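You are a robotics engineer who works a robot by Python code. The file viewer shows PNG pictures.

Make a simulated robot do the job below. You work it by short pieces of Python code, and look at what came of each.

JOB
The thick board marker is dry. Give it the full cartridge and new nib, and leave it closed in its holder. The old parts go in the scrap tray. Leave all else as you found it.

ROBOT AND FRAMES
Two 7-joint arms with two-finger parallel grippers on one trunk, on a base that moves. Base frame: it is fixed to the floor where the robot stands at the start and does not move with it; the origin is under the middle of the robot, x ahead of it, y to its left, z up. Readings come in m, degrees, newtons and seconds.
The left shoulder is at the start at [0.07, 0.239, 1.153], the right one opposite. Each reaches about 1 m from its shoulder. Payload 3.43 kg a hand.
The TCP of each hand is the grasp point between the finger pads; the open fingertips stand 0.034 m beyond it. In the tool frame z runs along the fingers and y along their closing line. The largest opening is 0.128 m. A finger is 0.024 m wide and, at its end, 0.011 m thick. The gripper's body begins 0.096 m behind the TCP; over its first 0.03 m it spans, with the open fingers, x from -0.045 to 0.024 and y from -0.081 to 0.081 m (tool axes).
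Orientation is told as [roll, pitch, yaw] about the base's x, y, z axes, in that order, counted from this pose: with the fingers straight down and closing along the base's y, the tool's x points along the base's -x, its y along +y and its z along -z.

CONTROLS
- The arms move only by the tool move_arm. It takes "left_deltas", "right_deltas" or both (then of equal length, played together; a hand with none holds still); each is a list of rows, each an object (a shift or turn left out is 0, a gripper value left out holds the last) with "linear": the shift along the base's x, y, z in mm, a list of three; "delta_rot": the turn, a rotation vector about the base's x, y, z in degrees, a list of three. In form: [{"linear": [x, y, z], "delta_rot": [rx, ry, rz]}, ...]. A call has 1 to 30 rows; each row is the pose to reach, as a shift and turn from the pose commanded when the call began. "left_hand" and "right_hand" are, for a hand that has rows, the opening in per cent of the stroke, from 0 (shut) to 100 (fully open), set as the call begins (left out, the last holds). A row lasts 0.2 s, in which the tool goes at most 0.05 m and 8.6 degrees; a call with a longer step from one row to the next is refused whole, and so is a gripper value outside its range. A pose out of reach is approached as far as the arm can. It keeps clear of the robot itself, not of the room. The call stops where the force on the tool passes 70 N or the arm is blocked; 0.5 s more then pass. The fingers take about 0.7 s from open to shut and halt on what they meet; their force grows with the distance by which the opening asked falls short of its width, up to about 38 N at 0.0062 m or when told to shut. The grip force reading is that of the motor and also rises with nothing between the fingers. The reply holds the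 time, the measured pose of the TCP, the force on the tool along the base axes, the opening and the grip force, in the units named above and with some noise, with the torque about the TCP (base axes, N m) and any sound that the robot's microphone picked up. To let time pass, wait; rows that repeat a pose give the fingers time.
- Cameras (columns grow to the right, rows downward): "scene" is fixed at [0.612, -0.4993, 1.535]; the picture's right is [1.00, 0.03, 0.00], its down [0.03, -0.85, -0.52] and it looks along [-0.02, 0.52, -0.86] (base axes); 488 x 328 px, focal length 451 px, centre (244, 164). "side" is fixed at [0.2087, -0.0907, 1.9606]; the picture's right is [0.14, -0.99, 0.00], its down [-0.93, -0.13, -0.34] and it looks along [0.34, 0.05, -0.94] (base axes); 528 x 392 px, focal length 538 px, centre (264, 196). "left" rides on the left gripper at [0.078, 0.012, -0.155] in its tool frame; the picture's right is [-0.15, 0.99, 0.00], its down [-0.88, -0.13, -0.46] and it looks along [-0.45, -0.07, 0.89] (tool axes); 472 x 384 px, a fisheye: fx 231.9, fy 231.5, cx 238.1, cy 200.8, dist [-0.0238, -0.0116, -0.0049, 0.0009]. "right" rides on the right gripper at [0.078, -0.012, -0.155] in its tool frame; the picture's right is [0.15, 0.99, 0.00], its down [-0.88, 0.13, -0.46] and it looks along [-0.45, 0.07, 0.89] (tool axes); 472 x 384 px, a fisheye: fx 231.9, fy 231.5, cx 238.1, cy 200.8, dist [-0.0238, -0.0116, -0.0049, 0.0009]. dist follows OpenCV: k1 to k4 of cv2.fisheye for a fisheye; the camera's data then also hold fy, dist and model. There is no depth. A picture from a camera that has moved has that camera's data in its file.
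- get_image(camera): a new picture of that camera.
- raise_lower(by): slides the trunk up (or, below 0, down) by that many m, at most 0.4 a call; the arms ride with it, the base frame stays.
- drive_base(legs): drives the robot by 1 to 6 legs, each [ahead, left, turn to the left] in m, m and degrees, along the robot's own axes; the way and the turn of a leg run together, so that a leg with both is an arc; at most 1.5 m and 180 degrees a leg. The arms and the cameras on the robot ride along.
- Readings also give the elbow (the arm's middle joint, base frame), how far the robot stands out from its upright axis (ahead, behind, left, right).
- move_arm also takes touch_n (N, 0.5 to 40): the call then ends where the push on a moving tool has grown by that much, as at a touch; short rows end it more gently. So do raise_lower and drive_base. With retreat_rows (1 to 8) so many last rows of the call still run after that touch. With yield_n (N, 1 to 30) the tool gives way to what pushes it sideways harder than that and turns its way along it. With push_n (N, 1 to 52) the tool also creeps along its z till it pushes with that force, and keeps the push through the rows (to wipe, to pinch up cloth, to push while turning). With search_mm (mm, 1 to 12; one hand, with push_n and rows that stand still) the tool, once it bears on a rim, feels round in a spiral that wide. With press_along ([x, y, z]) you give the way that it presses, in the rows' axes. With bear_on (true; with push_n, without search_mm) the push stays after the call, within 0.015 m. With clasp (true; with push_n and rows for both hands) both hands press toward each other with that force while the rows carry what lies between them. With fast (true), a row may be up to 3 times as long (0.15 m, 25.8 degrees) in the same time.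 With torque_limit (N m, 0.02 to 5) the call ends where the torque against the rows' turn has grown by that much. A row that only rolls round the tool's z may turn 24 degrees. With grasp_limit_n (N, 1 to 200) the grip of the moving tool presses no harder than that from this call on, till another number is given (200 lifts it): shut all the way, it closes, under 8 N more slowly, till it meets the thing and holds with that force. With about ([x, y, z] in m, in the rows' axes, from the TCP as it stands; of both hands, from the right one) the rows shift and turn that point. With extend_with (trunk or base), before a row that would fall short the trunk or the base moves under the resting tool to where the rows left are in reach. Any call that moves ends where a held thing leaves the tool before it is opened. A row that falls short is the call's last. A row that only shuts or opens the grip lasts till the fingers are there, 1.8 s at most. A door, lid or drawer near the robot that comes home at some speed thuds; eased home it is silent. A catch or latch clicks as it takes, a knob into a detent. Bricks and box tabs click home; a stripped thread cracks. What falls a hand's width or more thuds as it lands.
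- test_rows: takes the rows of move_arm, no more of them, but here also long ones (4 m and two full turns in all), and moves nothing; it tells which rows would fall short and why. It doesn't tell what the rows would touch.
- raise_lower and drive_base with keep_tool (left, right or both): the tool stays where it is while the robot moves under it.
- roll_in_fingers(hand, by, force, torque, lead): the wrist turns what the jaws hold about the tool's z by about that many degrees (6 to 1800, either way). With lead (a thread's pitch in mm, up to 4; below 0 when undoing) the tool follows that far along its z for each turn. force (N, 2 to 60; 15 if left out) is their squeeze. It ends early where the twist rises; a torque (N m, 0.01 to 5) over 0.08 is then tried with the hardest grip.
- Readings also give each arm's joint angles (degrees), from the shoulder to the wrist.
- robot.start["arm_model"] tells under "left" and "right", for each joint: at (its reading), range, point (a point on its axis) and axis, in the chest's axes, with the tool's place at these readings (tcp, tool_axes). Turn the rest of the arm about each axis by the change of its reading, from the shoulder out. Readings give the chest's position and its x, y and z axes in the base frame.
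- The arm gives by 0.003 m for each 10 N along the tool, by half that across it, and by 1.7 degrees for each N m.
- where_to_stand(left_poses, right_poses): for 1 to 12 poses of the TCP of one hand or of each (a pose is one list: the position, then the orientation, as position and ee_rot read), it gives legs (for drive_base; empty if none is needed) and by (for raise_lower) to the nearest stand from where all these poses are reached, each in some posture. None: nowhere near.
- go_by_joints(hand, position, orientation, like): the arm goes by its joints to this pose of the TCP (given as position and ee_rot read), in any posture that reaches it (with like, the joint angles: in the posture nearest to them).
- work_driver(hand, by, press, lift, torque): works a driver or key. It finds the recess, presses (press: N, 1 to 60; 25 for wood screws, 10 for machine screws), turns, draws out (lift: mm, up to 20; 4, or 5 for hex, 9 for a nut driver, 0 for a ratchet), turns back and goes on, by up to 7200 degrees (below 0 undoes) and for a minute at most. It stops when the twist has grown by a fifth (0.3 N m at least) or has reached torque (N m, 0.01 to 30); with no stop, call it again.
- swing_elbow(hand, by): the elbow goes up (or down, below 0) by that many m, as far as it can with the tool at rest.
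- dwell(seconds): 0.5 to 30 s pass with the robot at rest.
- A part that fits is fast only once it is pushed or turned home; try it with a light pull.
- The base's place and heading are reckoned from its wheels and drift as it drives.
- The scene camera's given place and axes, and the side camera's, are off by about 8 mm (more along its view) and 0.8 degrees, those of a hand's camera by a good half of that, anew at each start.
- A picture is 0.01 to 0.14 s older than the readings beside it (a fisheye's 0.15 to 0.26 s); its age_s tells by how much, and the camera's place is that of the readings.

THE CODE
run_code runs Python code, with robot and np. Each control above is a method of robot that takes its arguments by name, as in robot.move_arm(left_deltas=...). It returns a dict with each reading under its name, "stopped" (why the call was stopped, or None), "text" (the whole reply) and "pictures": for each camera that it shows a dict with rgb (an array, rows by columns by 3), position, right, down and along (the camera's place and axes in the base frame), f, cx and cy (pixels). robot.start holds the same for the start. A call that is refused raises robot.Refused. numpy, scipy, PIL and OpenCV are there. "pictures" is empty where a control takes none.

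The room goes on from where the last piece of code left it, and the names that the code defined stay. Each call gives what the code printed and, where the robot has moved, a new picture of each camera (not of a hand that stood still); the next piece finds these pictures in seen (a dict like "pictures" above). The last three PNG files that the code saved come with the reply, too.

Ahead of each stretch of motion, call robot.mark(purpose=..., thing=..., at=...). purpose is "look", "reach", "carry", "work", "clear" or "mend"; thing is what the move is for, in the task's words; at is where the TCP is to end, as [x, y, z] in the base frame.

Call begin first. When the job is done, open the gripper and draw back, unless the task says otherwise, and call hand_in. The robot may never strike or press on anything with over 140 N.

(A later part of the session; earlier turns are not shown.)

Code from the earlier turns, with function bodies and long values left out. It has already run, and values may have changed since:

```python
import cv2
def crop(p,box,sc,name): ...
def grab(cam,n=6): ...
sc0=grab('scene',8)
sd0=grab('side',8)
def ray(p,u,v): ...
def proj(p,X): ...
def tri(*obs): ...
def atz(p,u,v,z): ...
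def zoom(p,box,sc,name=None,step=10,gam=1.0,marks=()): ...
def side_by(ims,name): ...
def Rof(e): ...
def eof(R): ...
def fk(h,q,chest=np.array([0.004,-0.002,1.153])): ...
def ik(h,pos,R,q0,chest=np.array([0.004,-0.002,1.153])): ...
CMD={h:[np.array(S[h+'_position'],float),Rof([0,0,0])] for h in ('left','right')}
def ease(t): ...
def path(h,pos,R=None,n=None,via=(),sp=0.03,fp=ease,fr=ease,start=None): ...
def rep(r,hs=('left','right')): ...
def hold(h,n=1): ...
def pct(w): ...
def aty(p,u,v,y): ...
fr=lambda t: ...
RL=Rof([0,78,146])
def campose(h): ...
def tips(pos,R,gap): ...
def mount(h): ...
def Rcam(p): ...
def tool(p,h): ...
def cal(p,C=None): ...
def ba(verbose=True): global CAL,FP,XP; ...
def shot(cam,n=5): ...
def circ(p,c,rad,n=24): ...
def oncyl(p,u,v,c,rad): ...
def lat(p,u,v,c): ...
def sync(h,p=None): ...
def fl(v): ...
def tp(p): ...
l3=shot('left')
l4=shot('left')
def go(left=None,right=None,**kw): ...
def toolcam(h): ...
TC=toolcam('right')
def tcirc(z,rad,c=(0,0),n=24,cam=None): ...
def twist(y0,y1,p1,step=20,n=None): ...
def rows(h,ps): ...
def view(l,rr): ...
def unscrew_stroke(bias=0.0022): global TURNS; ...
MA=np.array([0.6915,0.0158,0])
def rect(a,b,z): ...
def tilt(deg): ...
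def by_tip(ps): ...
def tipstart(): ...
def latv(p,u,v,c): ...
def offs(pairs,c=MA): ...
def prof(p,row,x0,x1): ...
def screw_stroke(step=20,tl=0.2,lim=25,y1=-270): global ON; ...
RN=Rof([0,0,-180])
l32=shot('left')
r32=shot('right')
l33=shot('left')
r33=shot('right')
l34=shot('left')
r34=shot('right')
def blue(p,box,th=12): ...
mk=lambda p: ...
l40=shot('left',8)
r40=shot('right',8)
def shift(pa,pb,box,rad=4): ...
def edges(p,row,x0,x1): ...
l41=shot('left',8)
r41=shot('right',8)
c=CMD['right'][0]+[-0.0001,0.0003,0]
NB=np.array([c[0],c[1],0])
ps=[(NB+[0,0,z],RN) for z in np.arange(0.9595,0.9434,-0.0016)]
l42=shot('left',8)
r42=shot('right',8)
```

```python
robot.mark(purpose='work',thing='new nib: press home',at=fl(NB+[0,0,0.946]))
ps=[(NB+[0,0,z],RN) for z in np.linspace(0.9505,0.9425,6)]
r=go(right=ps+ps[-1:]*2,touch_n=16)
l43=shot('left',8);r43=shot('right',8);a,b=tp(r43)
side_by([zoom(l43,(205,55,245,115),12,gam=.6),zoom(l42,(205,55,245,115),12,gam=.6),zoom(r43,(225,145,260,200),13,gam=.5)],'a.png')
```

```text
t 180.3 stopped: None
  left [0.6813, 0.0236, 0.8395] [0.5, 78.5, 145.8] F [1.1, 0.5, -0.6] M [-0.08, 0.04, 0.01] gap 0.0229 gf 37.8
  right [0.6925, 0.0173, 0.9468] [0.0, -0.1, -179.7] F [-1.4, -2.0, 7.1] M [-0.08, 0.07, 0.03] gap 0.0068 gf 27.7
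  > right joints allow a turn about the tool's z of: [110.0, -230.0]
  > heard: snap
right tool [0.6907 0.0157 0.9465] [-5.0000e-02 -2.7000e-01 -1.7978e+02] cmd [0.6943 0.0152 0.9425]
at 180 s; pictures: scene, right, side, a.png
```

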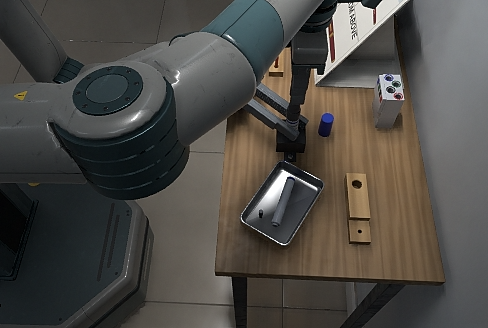

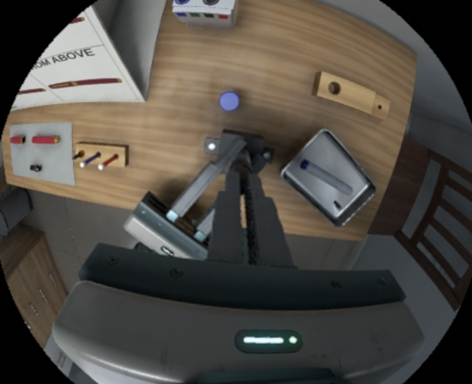

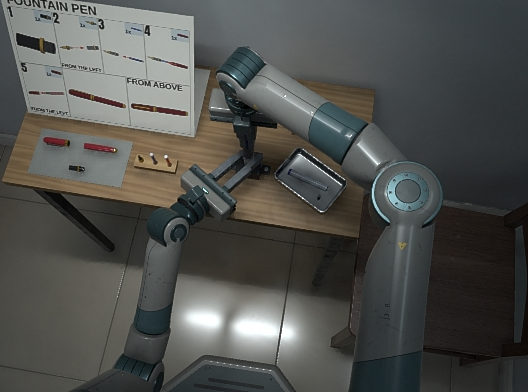

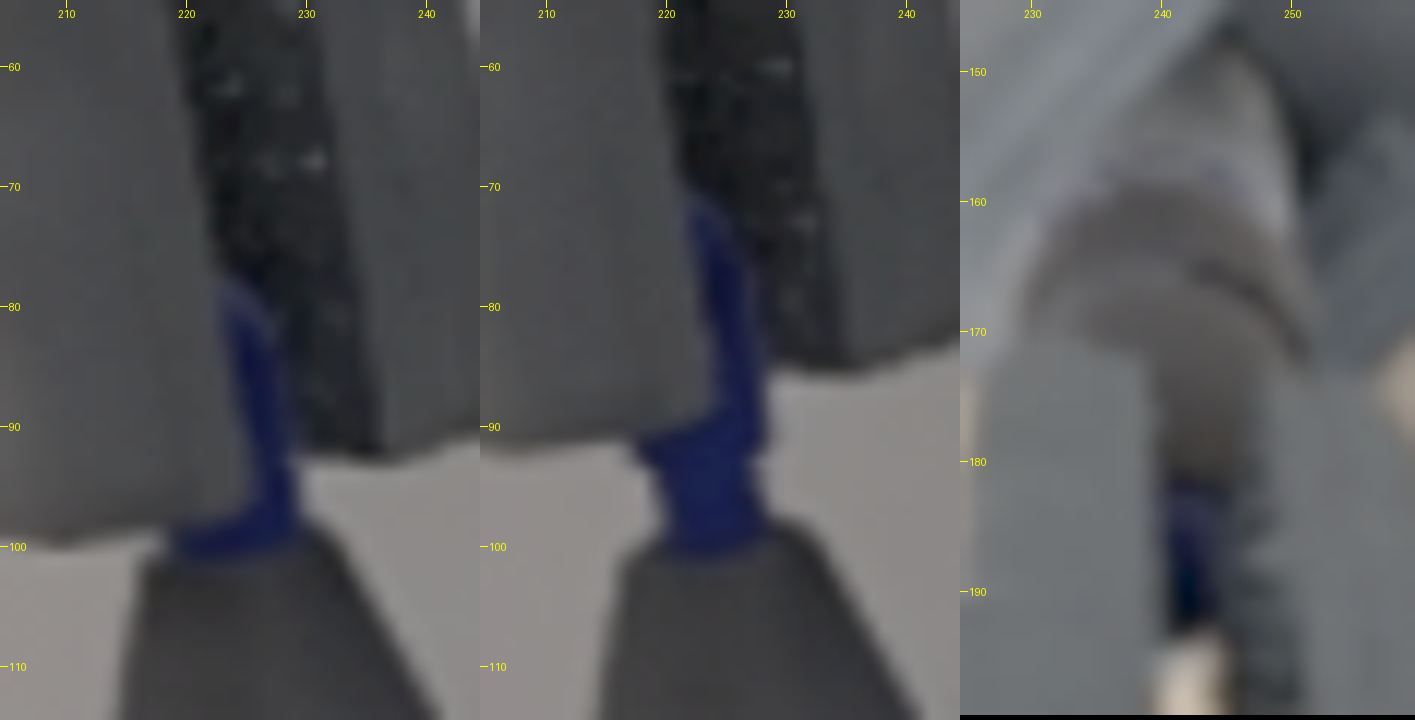

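```python
r=go(right=[(NB+[0,0,0.9447],RN)]+[(NB+[0,0,0.9472],RN)]*4)
l44=shot('left',8)
side_by([zoom(l44,(205,55,245,115),10,gam=.6),zoom(l43,(205,55,245,115),10,gam=.6)],'a.png')
```

```text
t 181.5 stopped: None
  left [0.6814, 0.0237, 0.84] [-0.1, 78.5, 145.3] F [1.3, 0.2, 1.1] M [-0.06, 0.0, -0.01] gap 0.0229 gf 37.9
  right [0.6925, 0.0173, 0.9473] [0.0, -0.2, -179.7] F [-0.4, 0.0, -0.9] M [0.0, 0.04, -0.01] gap 0.0068 gf 28.2
  > right joints allow a turn about the tool's z of: [110.0, -230.0]
at 182 s; pictures: scene, side, a.png
```

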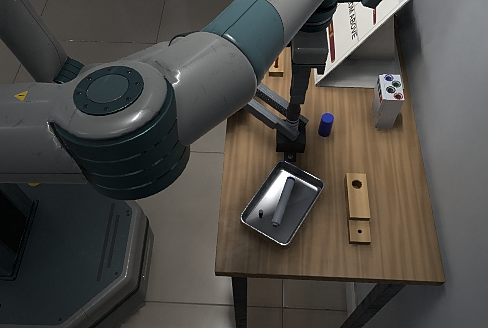

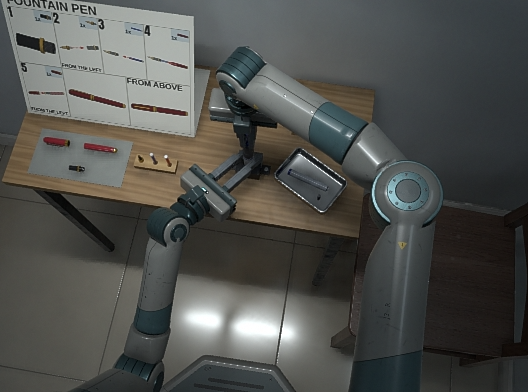

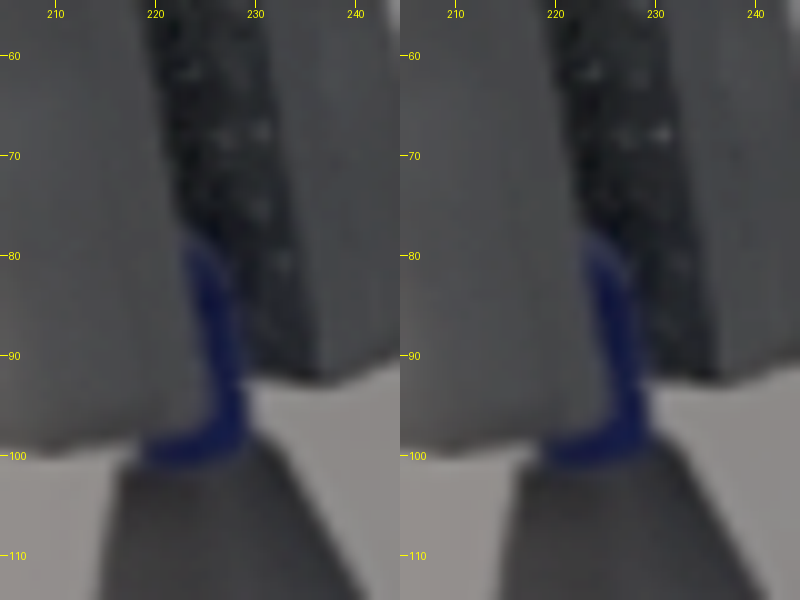

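```python
print(atz(cal(r43),*blue(r43,(214,86,246,116),30),0.826))
CS=np.array([0.7643,0.0392,0])
robot.mark(purpose='reach',thing='marker cap',at=fl(CS+[0,0,0.826]))
c=CMD['right'][0]
ps=path('right',CS+[0,0,0.875],n=9,via=[c+[0,0,0.05],CS+[0,0,1.0]],fp=lambda t:0.25*t+0.75*t*t*(3-2*t))
r=go(right=hold('right')+ps+ps[-1:],right_hand=pct(0.044))
l45=shot('left',8);r45=shot('right',8);a,b=tp(r45)
side_by([zoom(l4,(195,60,270,185),7,gam=.6),zoom(l45,(160,60,270,200),6.3,gam=.6),zoom(r45,(220,145,265,200),10,gam=.6,marks=tcirc(0.0495,.0115,c=(0,0.0005)))],'a.png')
```

```text
[0.7594 0.0392 0.826 ]
t 185.1 stopped: None
  left [0.6813, 0.0238, 0.8396] [-0.2, 78.5, 145.1] F [-0.6, -0.5, 0.3] M [-0.01, 0.01, -0.01] gap 0.0229 gf 38.1
  right [0.7613, 0.042, 0.8754] [0.0, -0.2, -179.6] F [0.0, -0.5, 0.1] M [0.0, 0.02, 0.0] gap 0.0434 gf 0.0
  > right joints allow a turn about the tool's z of: [130.0, -210.0]
right tool [0.76   0.0404 0.8766] [ 2.0000e-02 -4.0000e-01 -1.7966e+02] cmd [0.7643 0.0392 0.875 ]
at 185 s; pictures: scene, right, side, a.png
```

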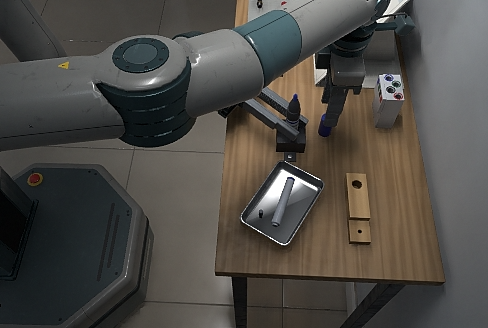

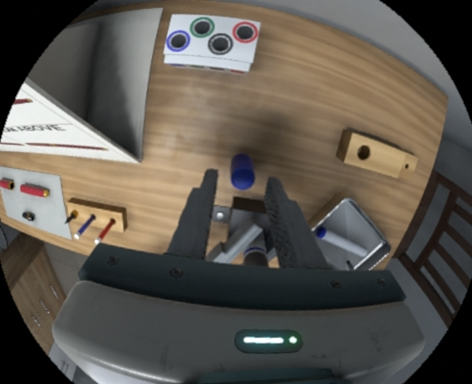

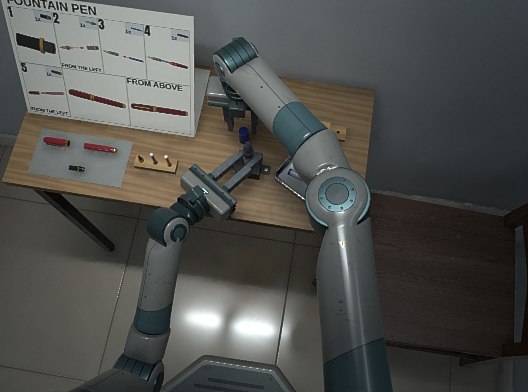

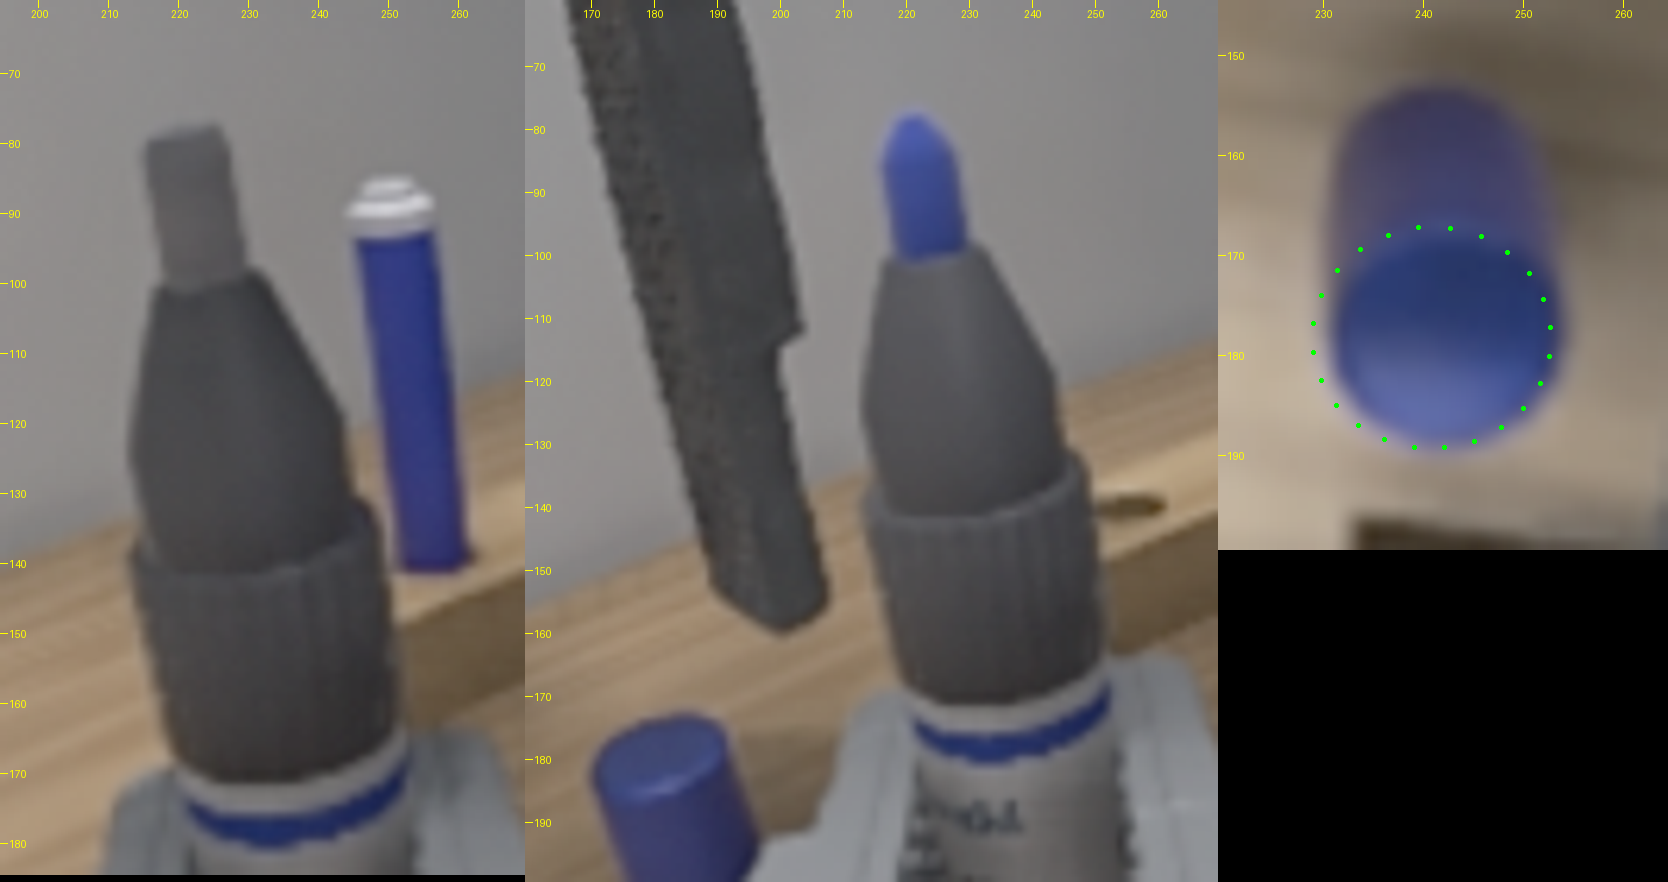

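```python
g=CS+[0,-0.001,0.826]
r=go(right=path('right',g,n=5))
r=go(right=hold('right'),right_hand=0,grasp_limit_n=200)
if 0.023<r['right_finger_gap']<0.027:
    MB=np.array([0.6914,0.0150,0])
    robot.mark(purpose='carry',thing='marker cap: back on the marker',at=fl(MB+[0,0,0.929]))
    ps=path('right',MB+[0,0,0.979],n=10,via=[g+[0,0,0.16],g+[0,0,0.19],MB+[0,0,1.015]],fp=lambda t:0.3*t+0.7*t*t*(3-2*t))
    r=go(right=ps+ps[-1:])
l46=shot('left',8);r46=shot('right',8);a,b=tp(r46)
side_by([zoom(l46,(175,20,270,185),5.5,gam=.6),zoom(r46,(220,140,265,220),11,gam=.6,marks=tcirc(0.001,.0115,c=(0,0.0005))+tcirc(0.097,.0125,c=(0,0.0005)))],'a.png')
e=edges(l46,56,185,250);print(e,lat(l46,np.mean(e),56,MA))
```

```text
t 186.5 stopped: None
  left [0.6813, 0.0238, 0.8396] [-0.1, 78.5, 145.2] F [-0.1, 0.2, 0.1] M [0.01, 0.02, 0.02] gap 0.0229 gf 37.7
  right [0.7605, 0.0396, 0.8278] [-0.1, -0.4, -179.6] F [-0.5, -0.8, -0.3] M [0.03, -0.01, 0.01] gap 0.0434 gf 0.1
  > right joints allow a turn about the tool's z of: [130.0, -210.0]
t 187.4 stopped: None
  left [0.6813, 0.0238, 0.8396] [-0.3, 78.5, 145.1] F [0.7, 0.5, 0.9] M [0.01, 0.03, -0.01] gap 0.0229 gf 37.8
  right [0.7608, 0.0395, 0.8274] [0.0, -0.4, -179.6] F [-0.4, -0.8, 1.0] M [-0.02, -0.04, -0.03] gap 0.0243 gf 37.8
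  > right joints allow a turn about the tool's z of: [130.0, -210.0]
t 190.8 stopped: None
  left [0.6813, 0.0236, 0.8396] [-0.3, 78.5, 145.1] F [-1.2, 0.4, 1.4] M [0.01, 0.04, 0.0] gap 0.0229 gf 37.7
  right [0.6889, 0.0172, 0.9799] [-0.1, -0.4, -179.6] F [0.6, 0.5, 0.5] M [0.01, -0.01, 0.0] gap 0.0243 gf 38.2
  > right joints allow a turn about the tool's z of: [110.0, -230.0]
right tool [0.6877 0.0158 0.9798] [ 1.0000e-02 -5.5000e-01 -1.7967e+02] cmd [0.6914 0.015  0.979 ]
[np.float64(198.19230769230768), np.float64(241.0557350565428)] (2.89, 0.9359)
at 191 s; pictures: scene, right, side, a.png
```

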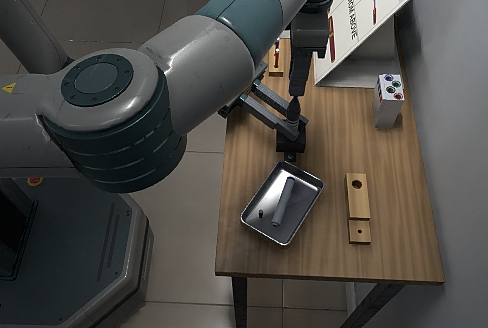

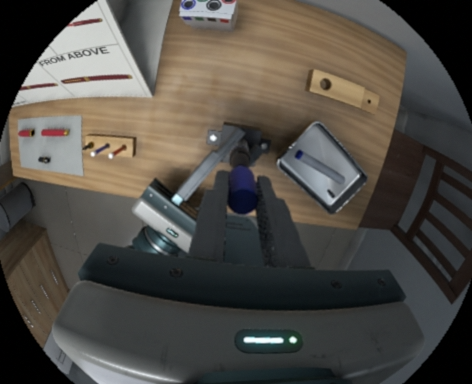

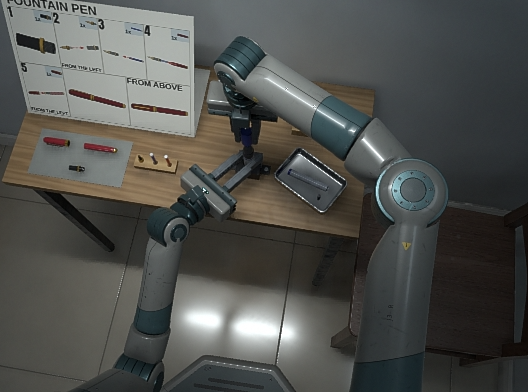

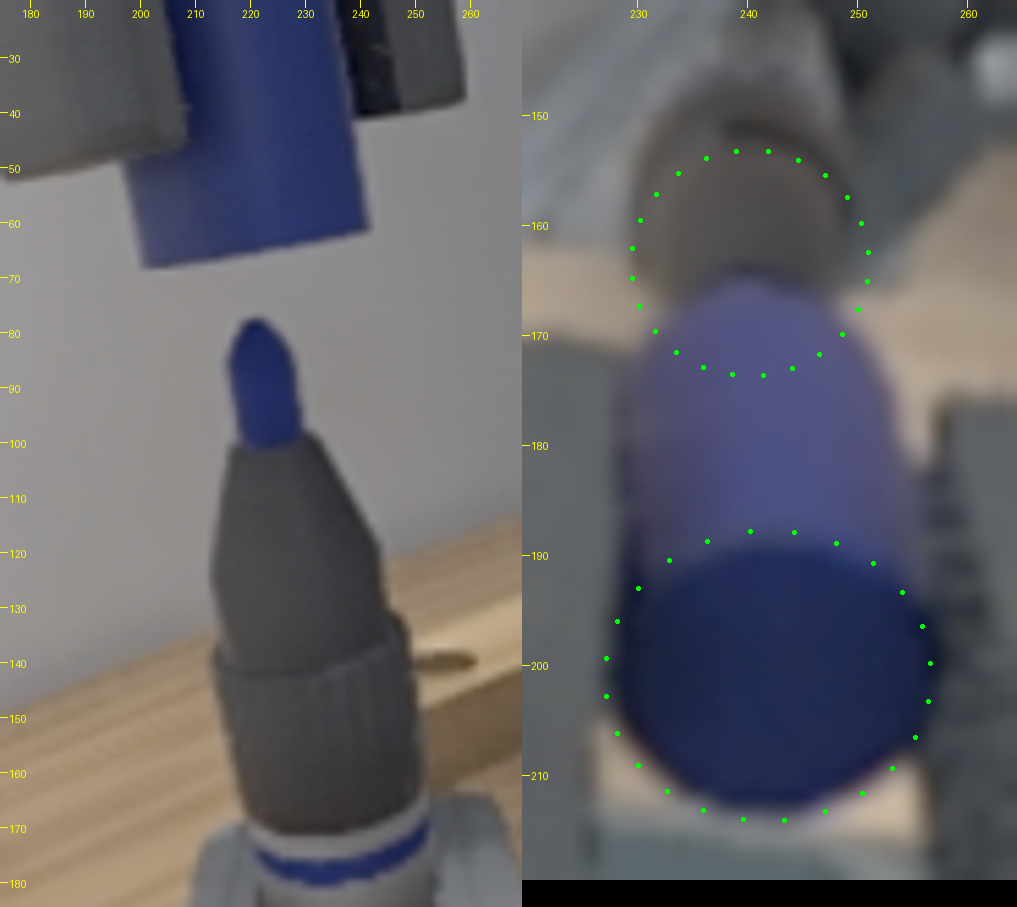

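```python
CMD['right'][1]=Rof([0,-0.45,-180])
MB=MB+[0.0019,0.0002,0]
ps=[(MB+[0,0,z],RN) for z in (0.973,0.965,0.957,0.949,0.943,0.939,0.936,0.9335,0.931,0.929)]
r=go(right=ps,touch_n=5)
l47=shot('left',8);r47=shot('right',8);a,b=tp(r47)
side_by([zoom(l47,(175,50,270,185),6,gam=.6),zoom(l3,(175,50,270,185),6,gam=.6)],'a.png')
```

```text
t 193.4 stopped: None
  left [0.6815, 0.0236, 0.8396] [0.0, 78.3, 145.4] F [1.4, 0.2, -0.5] M [0.0, 0.03, -0.02] gap 0.0229 gf 37.8
  right [0.69, 0.0167, 0.931] [0.0, 0.4, -179.7] F [-0.6, -0.6, 2.4] M [-0.02, 0.05, 0.03] gap 0.0243 gf 38.0
  > right joints allow a turn about the tool's z of: [110.0, -230.0]
right tool [0.6884 0.0159 0.9324] [-4.0000e-02  2.1000e-01 -1.7972e+02] cmd [0.6933 0.0152 0.929 ]
at 193 s; pictures: scene, right, side, a.png
```

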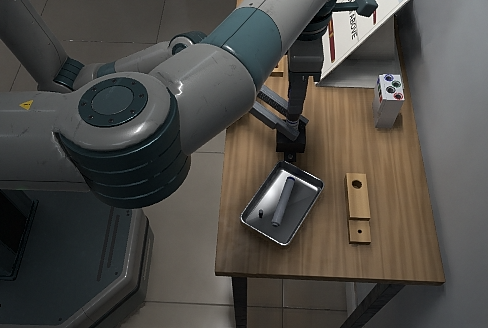

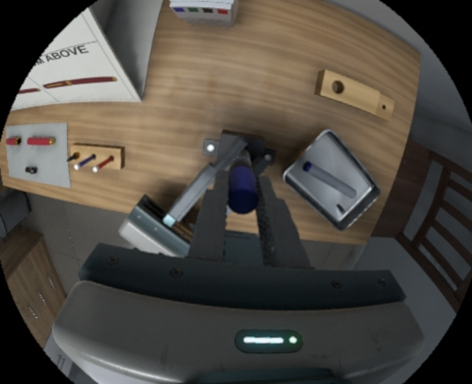

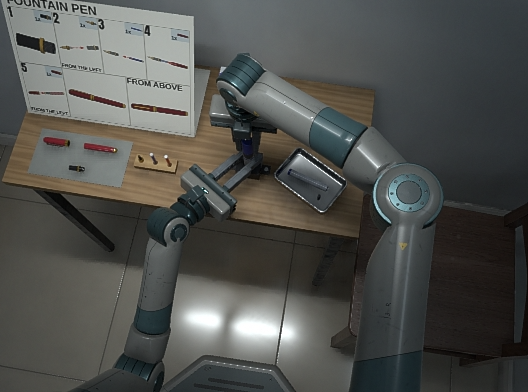

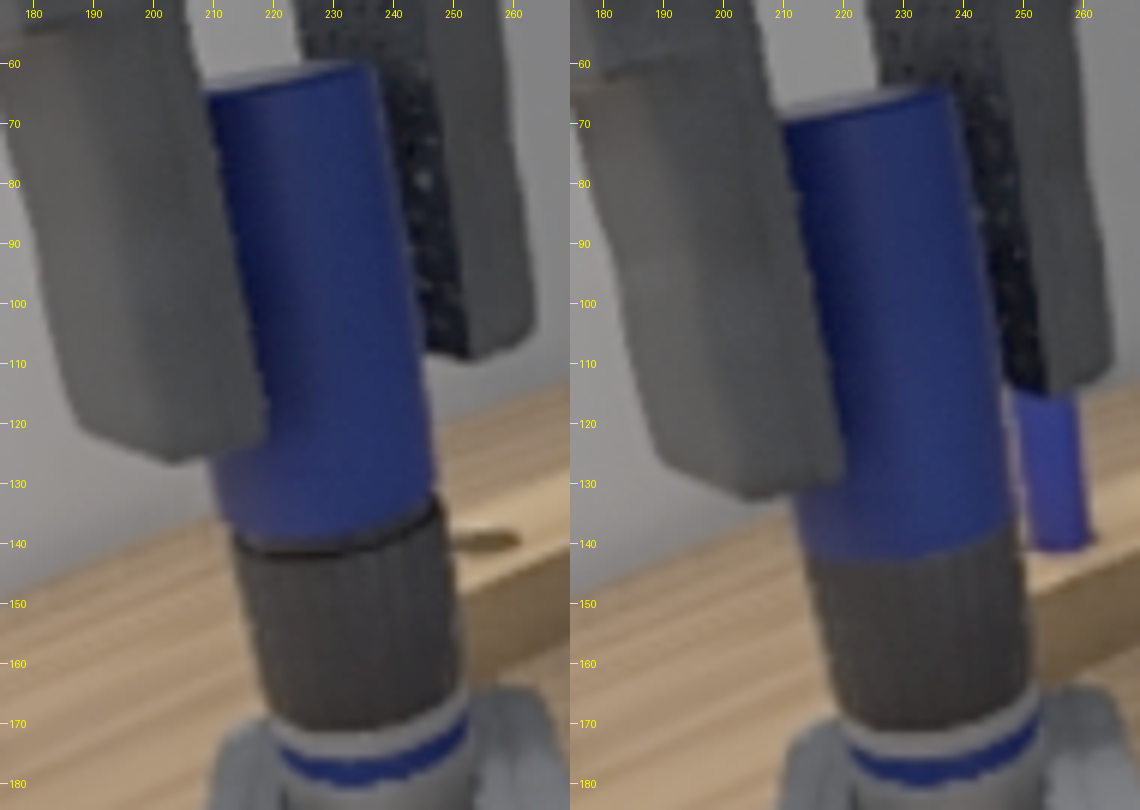

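```python
robot.mark(purpose='work',thing='marker cap: press home',at=fl(MB+[0,0,0.9285]))
ps=[(MB+[0,0,z],RN) for z in np.linspace(0.927,0.9195,5)]
r=go(right=ps+ps[-1:]*2,touch_n=28)
l48=shot('left',8);r48=shot('right',8);a,b=tp(r48)
side_by([zoom(l48,(175,50,270,185),6,gam=.6),zoom(l3,(175,50,270,185),6,gam=.6)],'a.png')
```

```text
t 195.0 stopped: None
  left [0.6815, 0.0238, 0.8394] [0.5, 78.5, 145.9] F [3.1, 1.3, -0.6] M [-0.11, 0.06, 0.03] gap 0.0229 gf 38.1
  right [0.6895, 0.0174, 0.9306] [0.2, 0.0, -179.7] F [-3.5, -3.3, 20.6] M [-0.22, 0.38, 0.01] gap 0.0243 gf 37.6
  > right joints allow a turn about the tool's z of: [110.0, -230.0]
  > heard: snap
right tool [0.6889 0.0165 0.9299] [ 3.4000e-01  9.0000e-02 -1.7972e+02] cmd [0.6933 0.0152 0.9195]
at 195 s; pictures: scene, side, a.png
```

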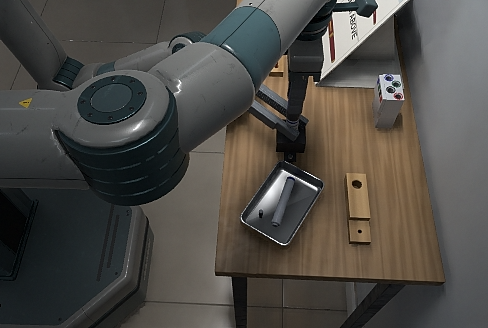

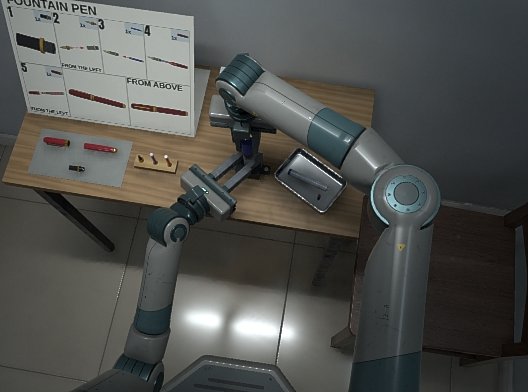

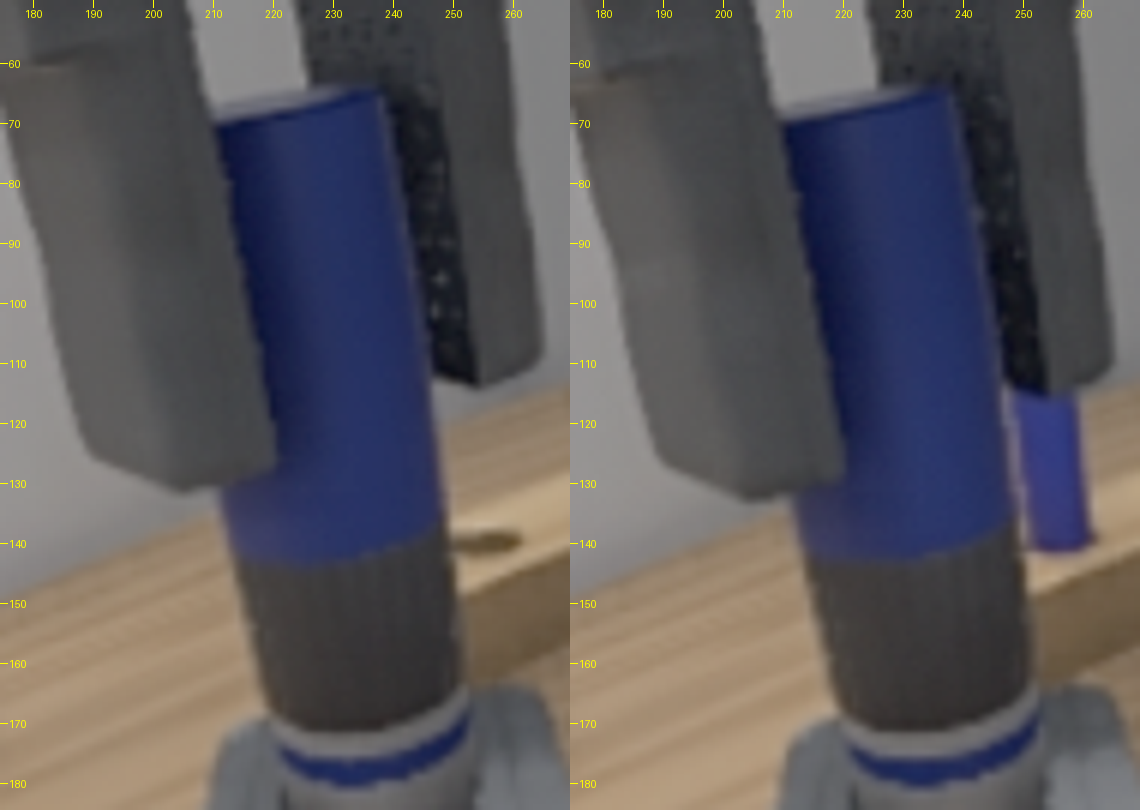

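```python
r=go(right=[(MB+[0,0,0.9255],RN)]+[(MB+[0,0,0.9312],RN)]*4)
l49=shot('left',8)
side_by([zoom(l49,(175,50,270,235),5,gam=.6),zoom(l3,(175,50,270,235),5,gam=.6)],'a.png')
```

```text
t 196.1 stopped: None
  left [0.6814, 0.0236, 0.8389] [0.2, 78.4, 145.6] F [2.0, 1.7, 0.7] M [-0.08, 0.04, 0.01] gap 0.0229 gf 37.8
  right [0.6898, 0.0171, 0.9311] [0.2, 0.0, -179.7] F [-1.5, -2.6, -0.9] M [-0.1, 0.2, 0.02] gap 0.0243 gf 37.6
  > right joints allow a turn about the tool's z of: [110.0, -230.0]
at 196 s; pictures: scene, side, a.png
```

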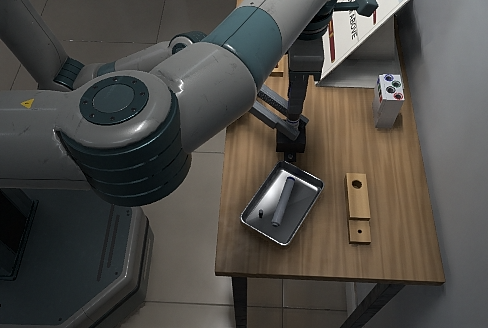

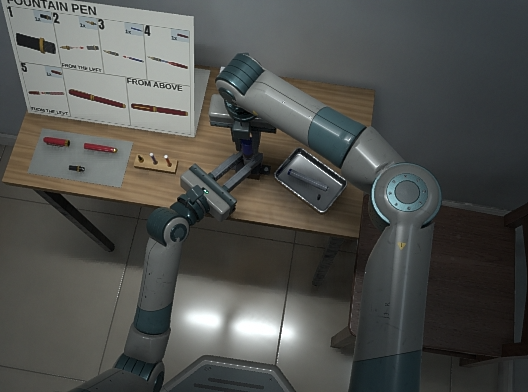

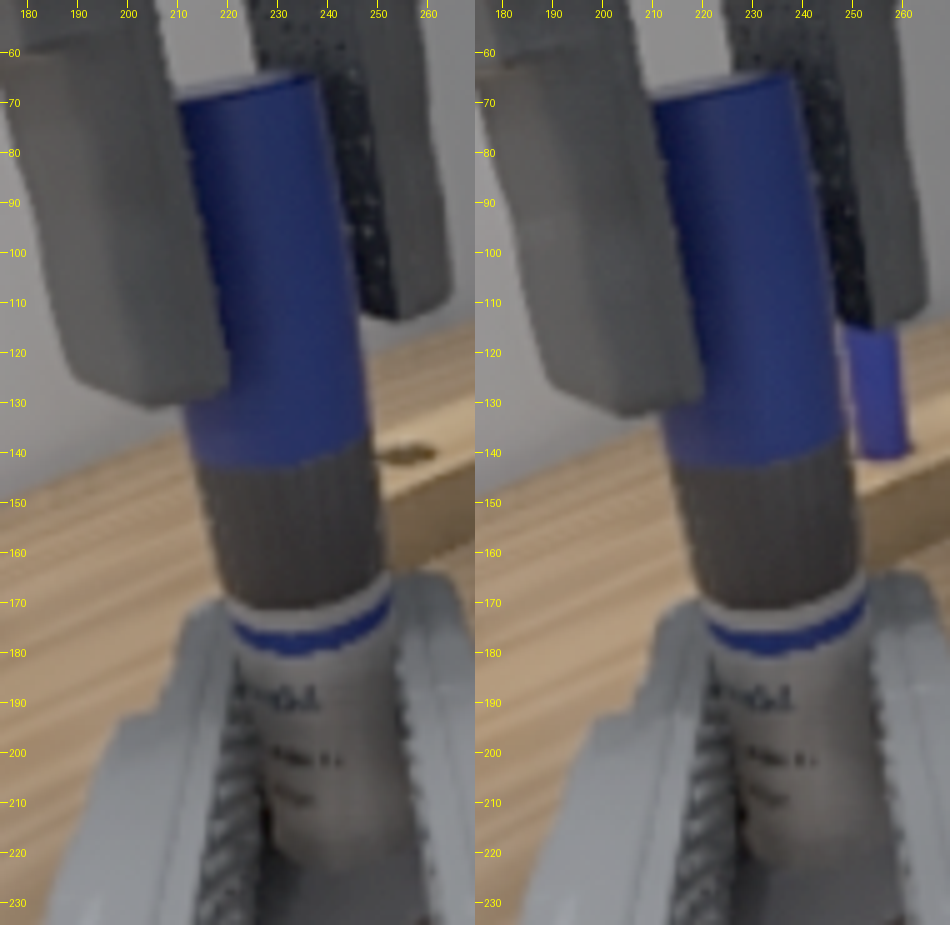

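```python
c=CMD['right'][0];cl=CMD['left'][0]
endR=np.array([0.56,-0.24,1.02]);n=12
pr=hold('right')+path('right',endR,n=n,via=[c+[0,0,0.13],c+[0,-0.02,0.13]],fp=lambda t:0.4*t+0.6*t*t*(3-2*t))
pl=hold('left')+path('left',cl-0.115*RL[:,2]+[0,0,0.005],n=n)
t=robot.test_rows(left_deltas=rows('left',pl),right_deltas=rows('right',pr))['text'];print(t)
print([p.round(3).tolist() for p,_ in pr[:6]])
if t.startswith('every'):
    robot.mark(purpose='clear',thing='thick board marker',at=fl(endR))
    r=go(pl,pr,left_hand=pct(0.06),right_hand=pct(0.06))
    l50=shot('left');r50=shot('right');sc3=shot('scene');sd3=shot('side')
    side_by([zoom(l50,(190,80,400,230),4.5,gam=.7,step=20),zoom(r50,(130,40,280,190),4.5,step=20)],'a.png')
    side_by([zoom(sd0,(0,40,380,250),2.2,step=40),zoom(sd3,(0,40,380,250),2.2,step=40)],'b.png')
    side_by([zoom(sc0,(268,78,318,168),7,gam=.7),zoom(sc3,(268,78,318,168),7,gam=.7),zoom(sd0,(222,125,277,190),7,gam=.7),zoom(sd3,(222,125,277,190),7,gam=.7)],'c.png')
```

```text
every row is in reach
[[0.693, 0.015, 0.931], [0.693, 0.015, 0.948], [0.693, 0.014, 0.973], [0.691, 0.009, 1.003], [0.684, -0.009, 1.032], [0.668, -0.042, 1.043]]
t 200.2 stopped: None
  left [0.5872, 0.0861, 0.8676] [0.2, 78.4, 145.6] F [0.2, 0.1, 0.1] M [0.0, 0.0, -0.01] gap 0.0598 gf 0.0
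  right [0.5574, -0.239, 1.0195] [-0.1, 0.3, -179.8] F [-0.2, 0.2, -0.3] M [0.0, 0.0, -0.01] gap 0.0603 gf 0.1
  > left joints allow a turn about the tool's z of: [360.0, -20.0]
  > right joints allow a turn about the tool's z of: [110.0, -230.0]
at 200 s; pictures: scene, right, left, side, a.png, b.png, c.png
```

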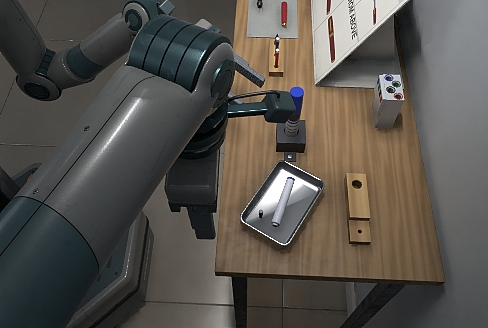

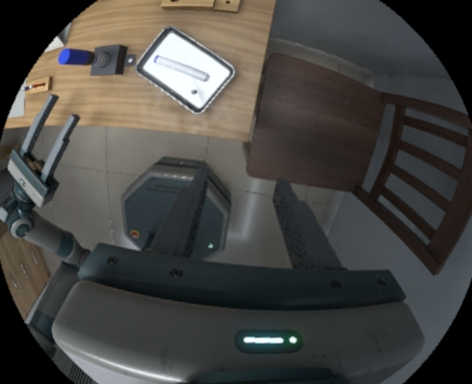

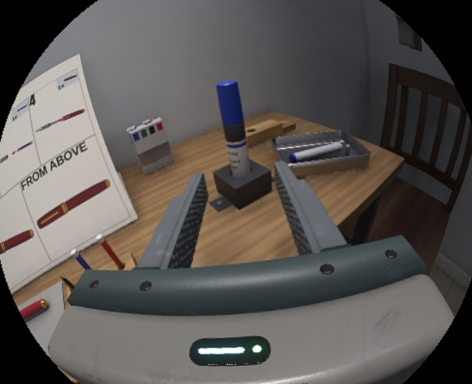

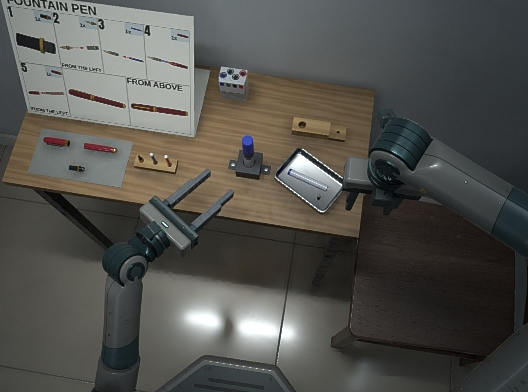

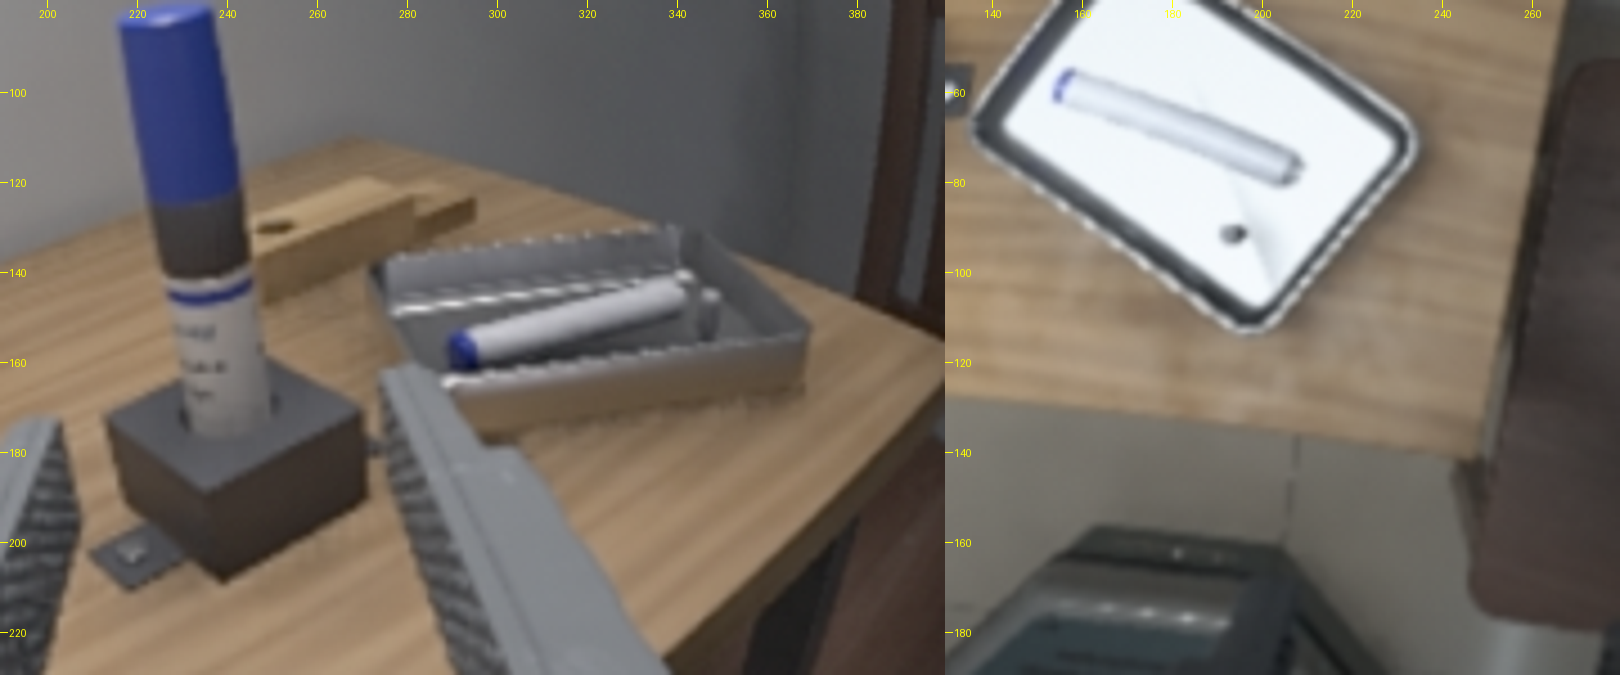

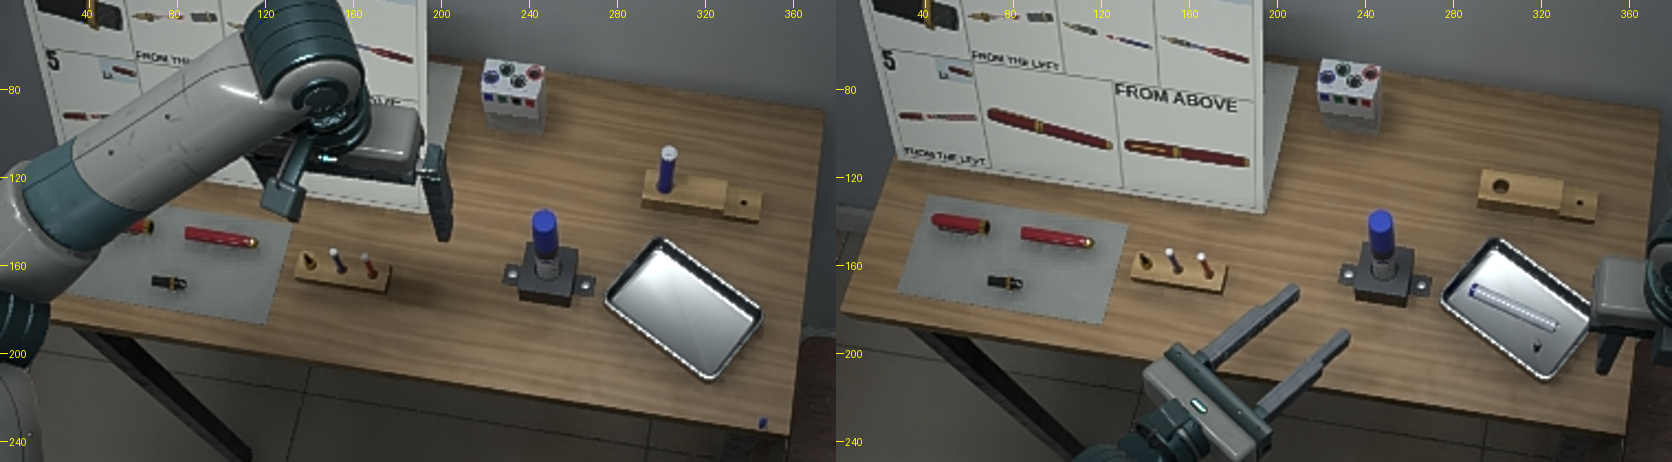

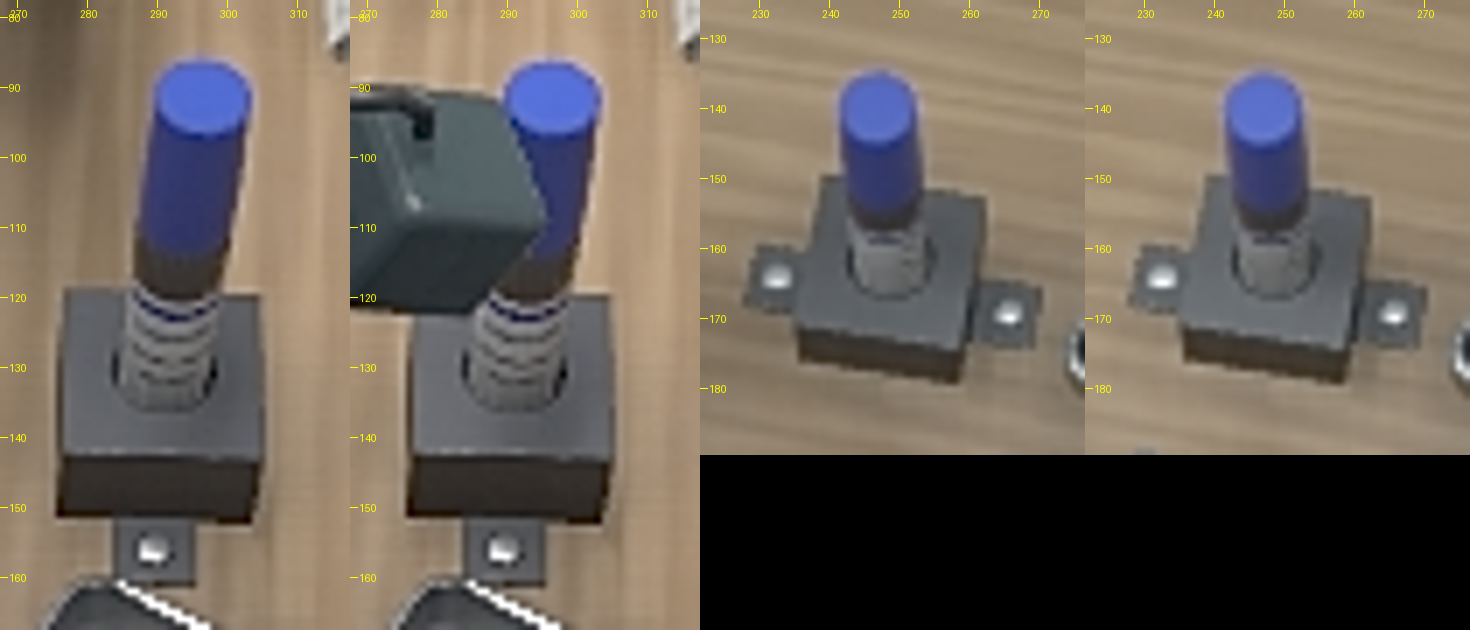

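Request:
hand_in()

```text
Handed in.
```

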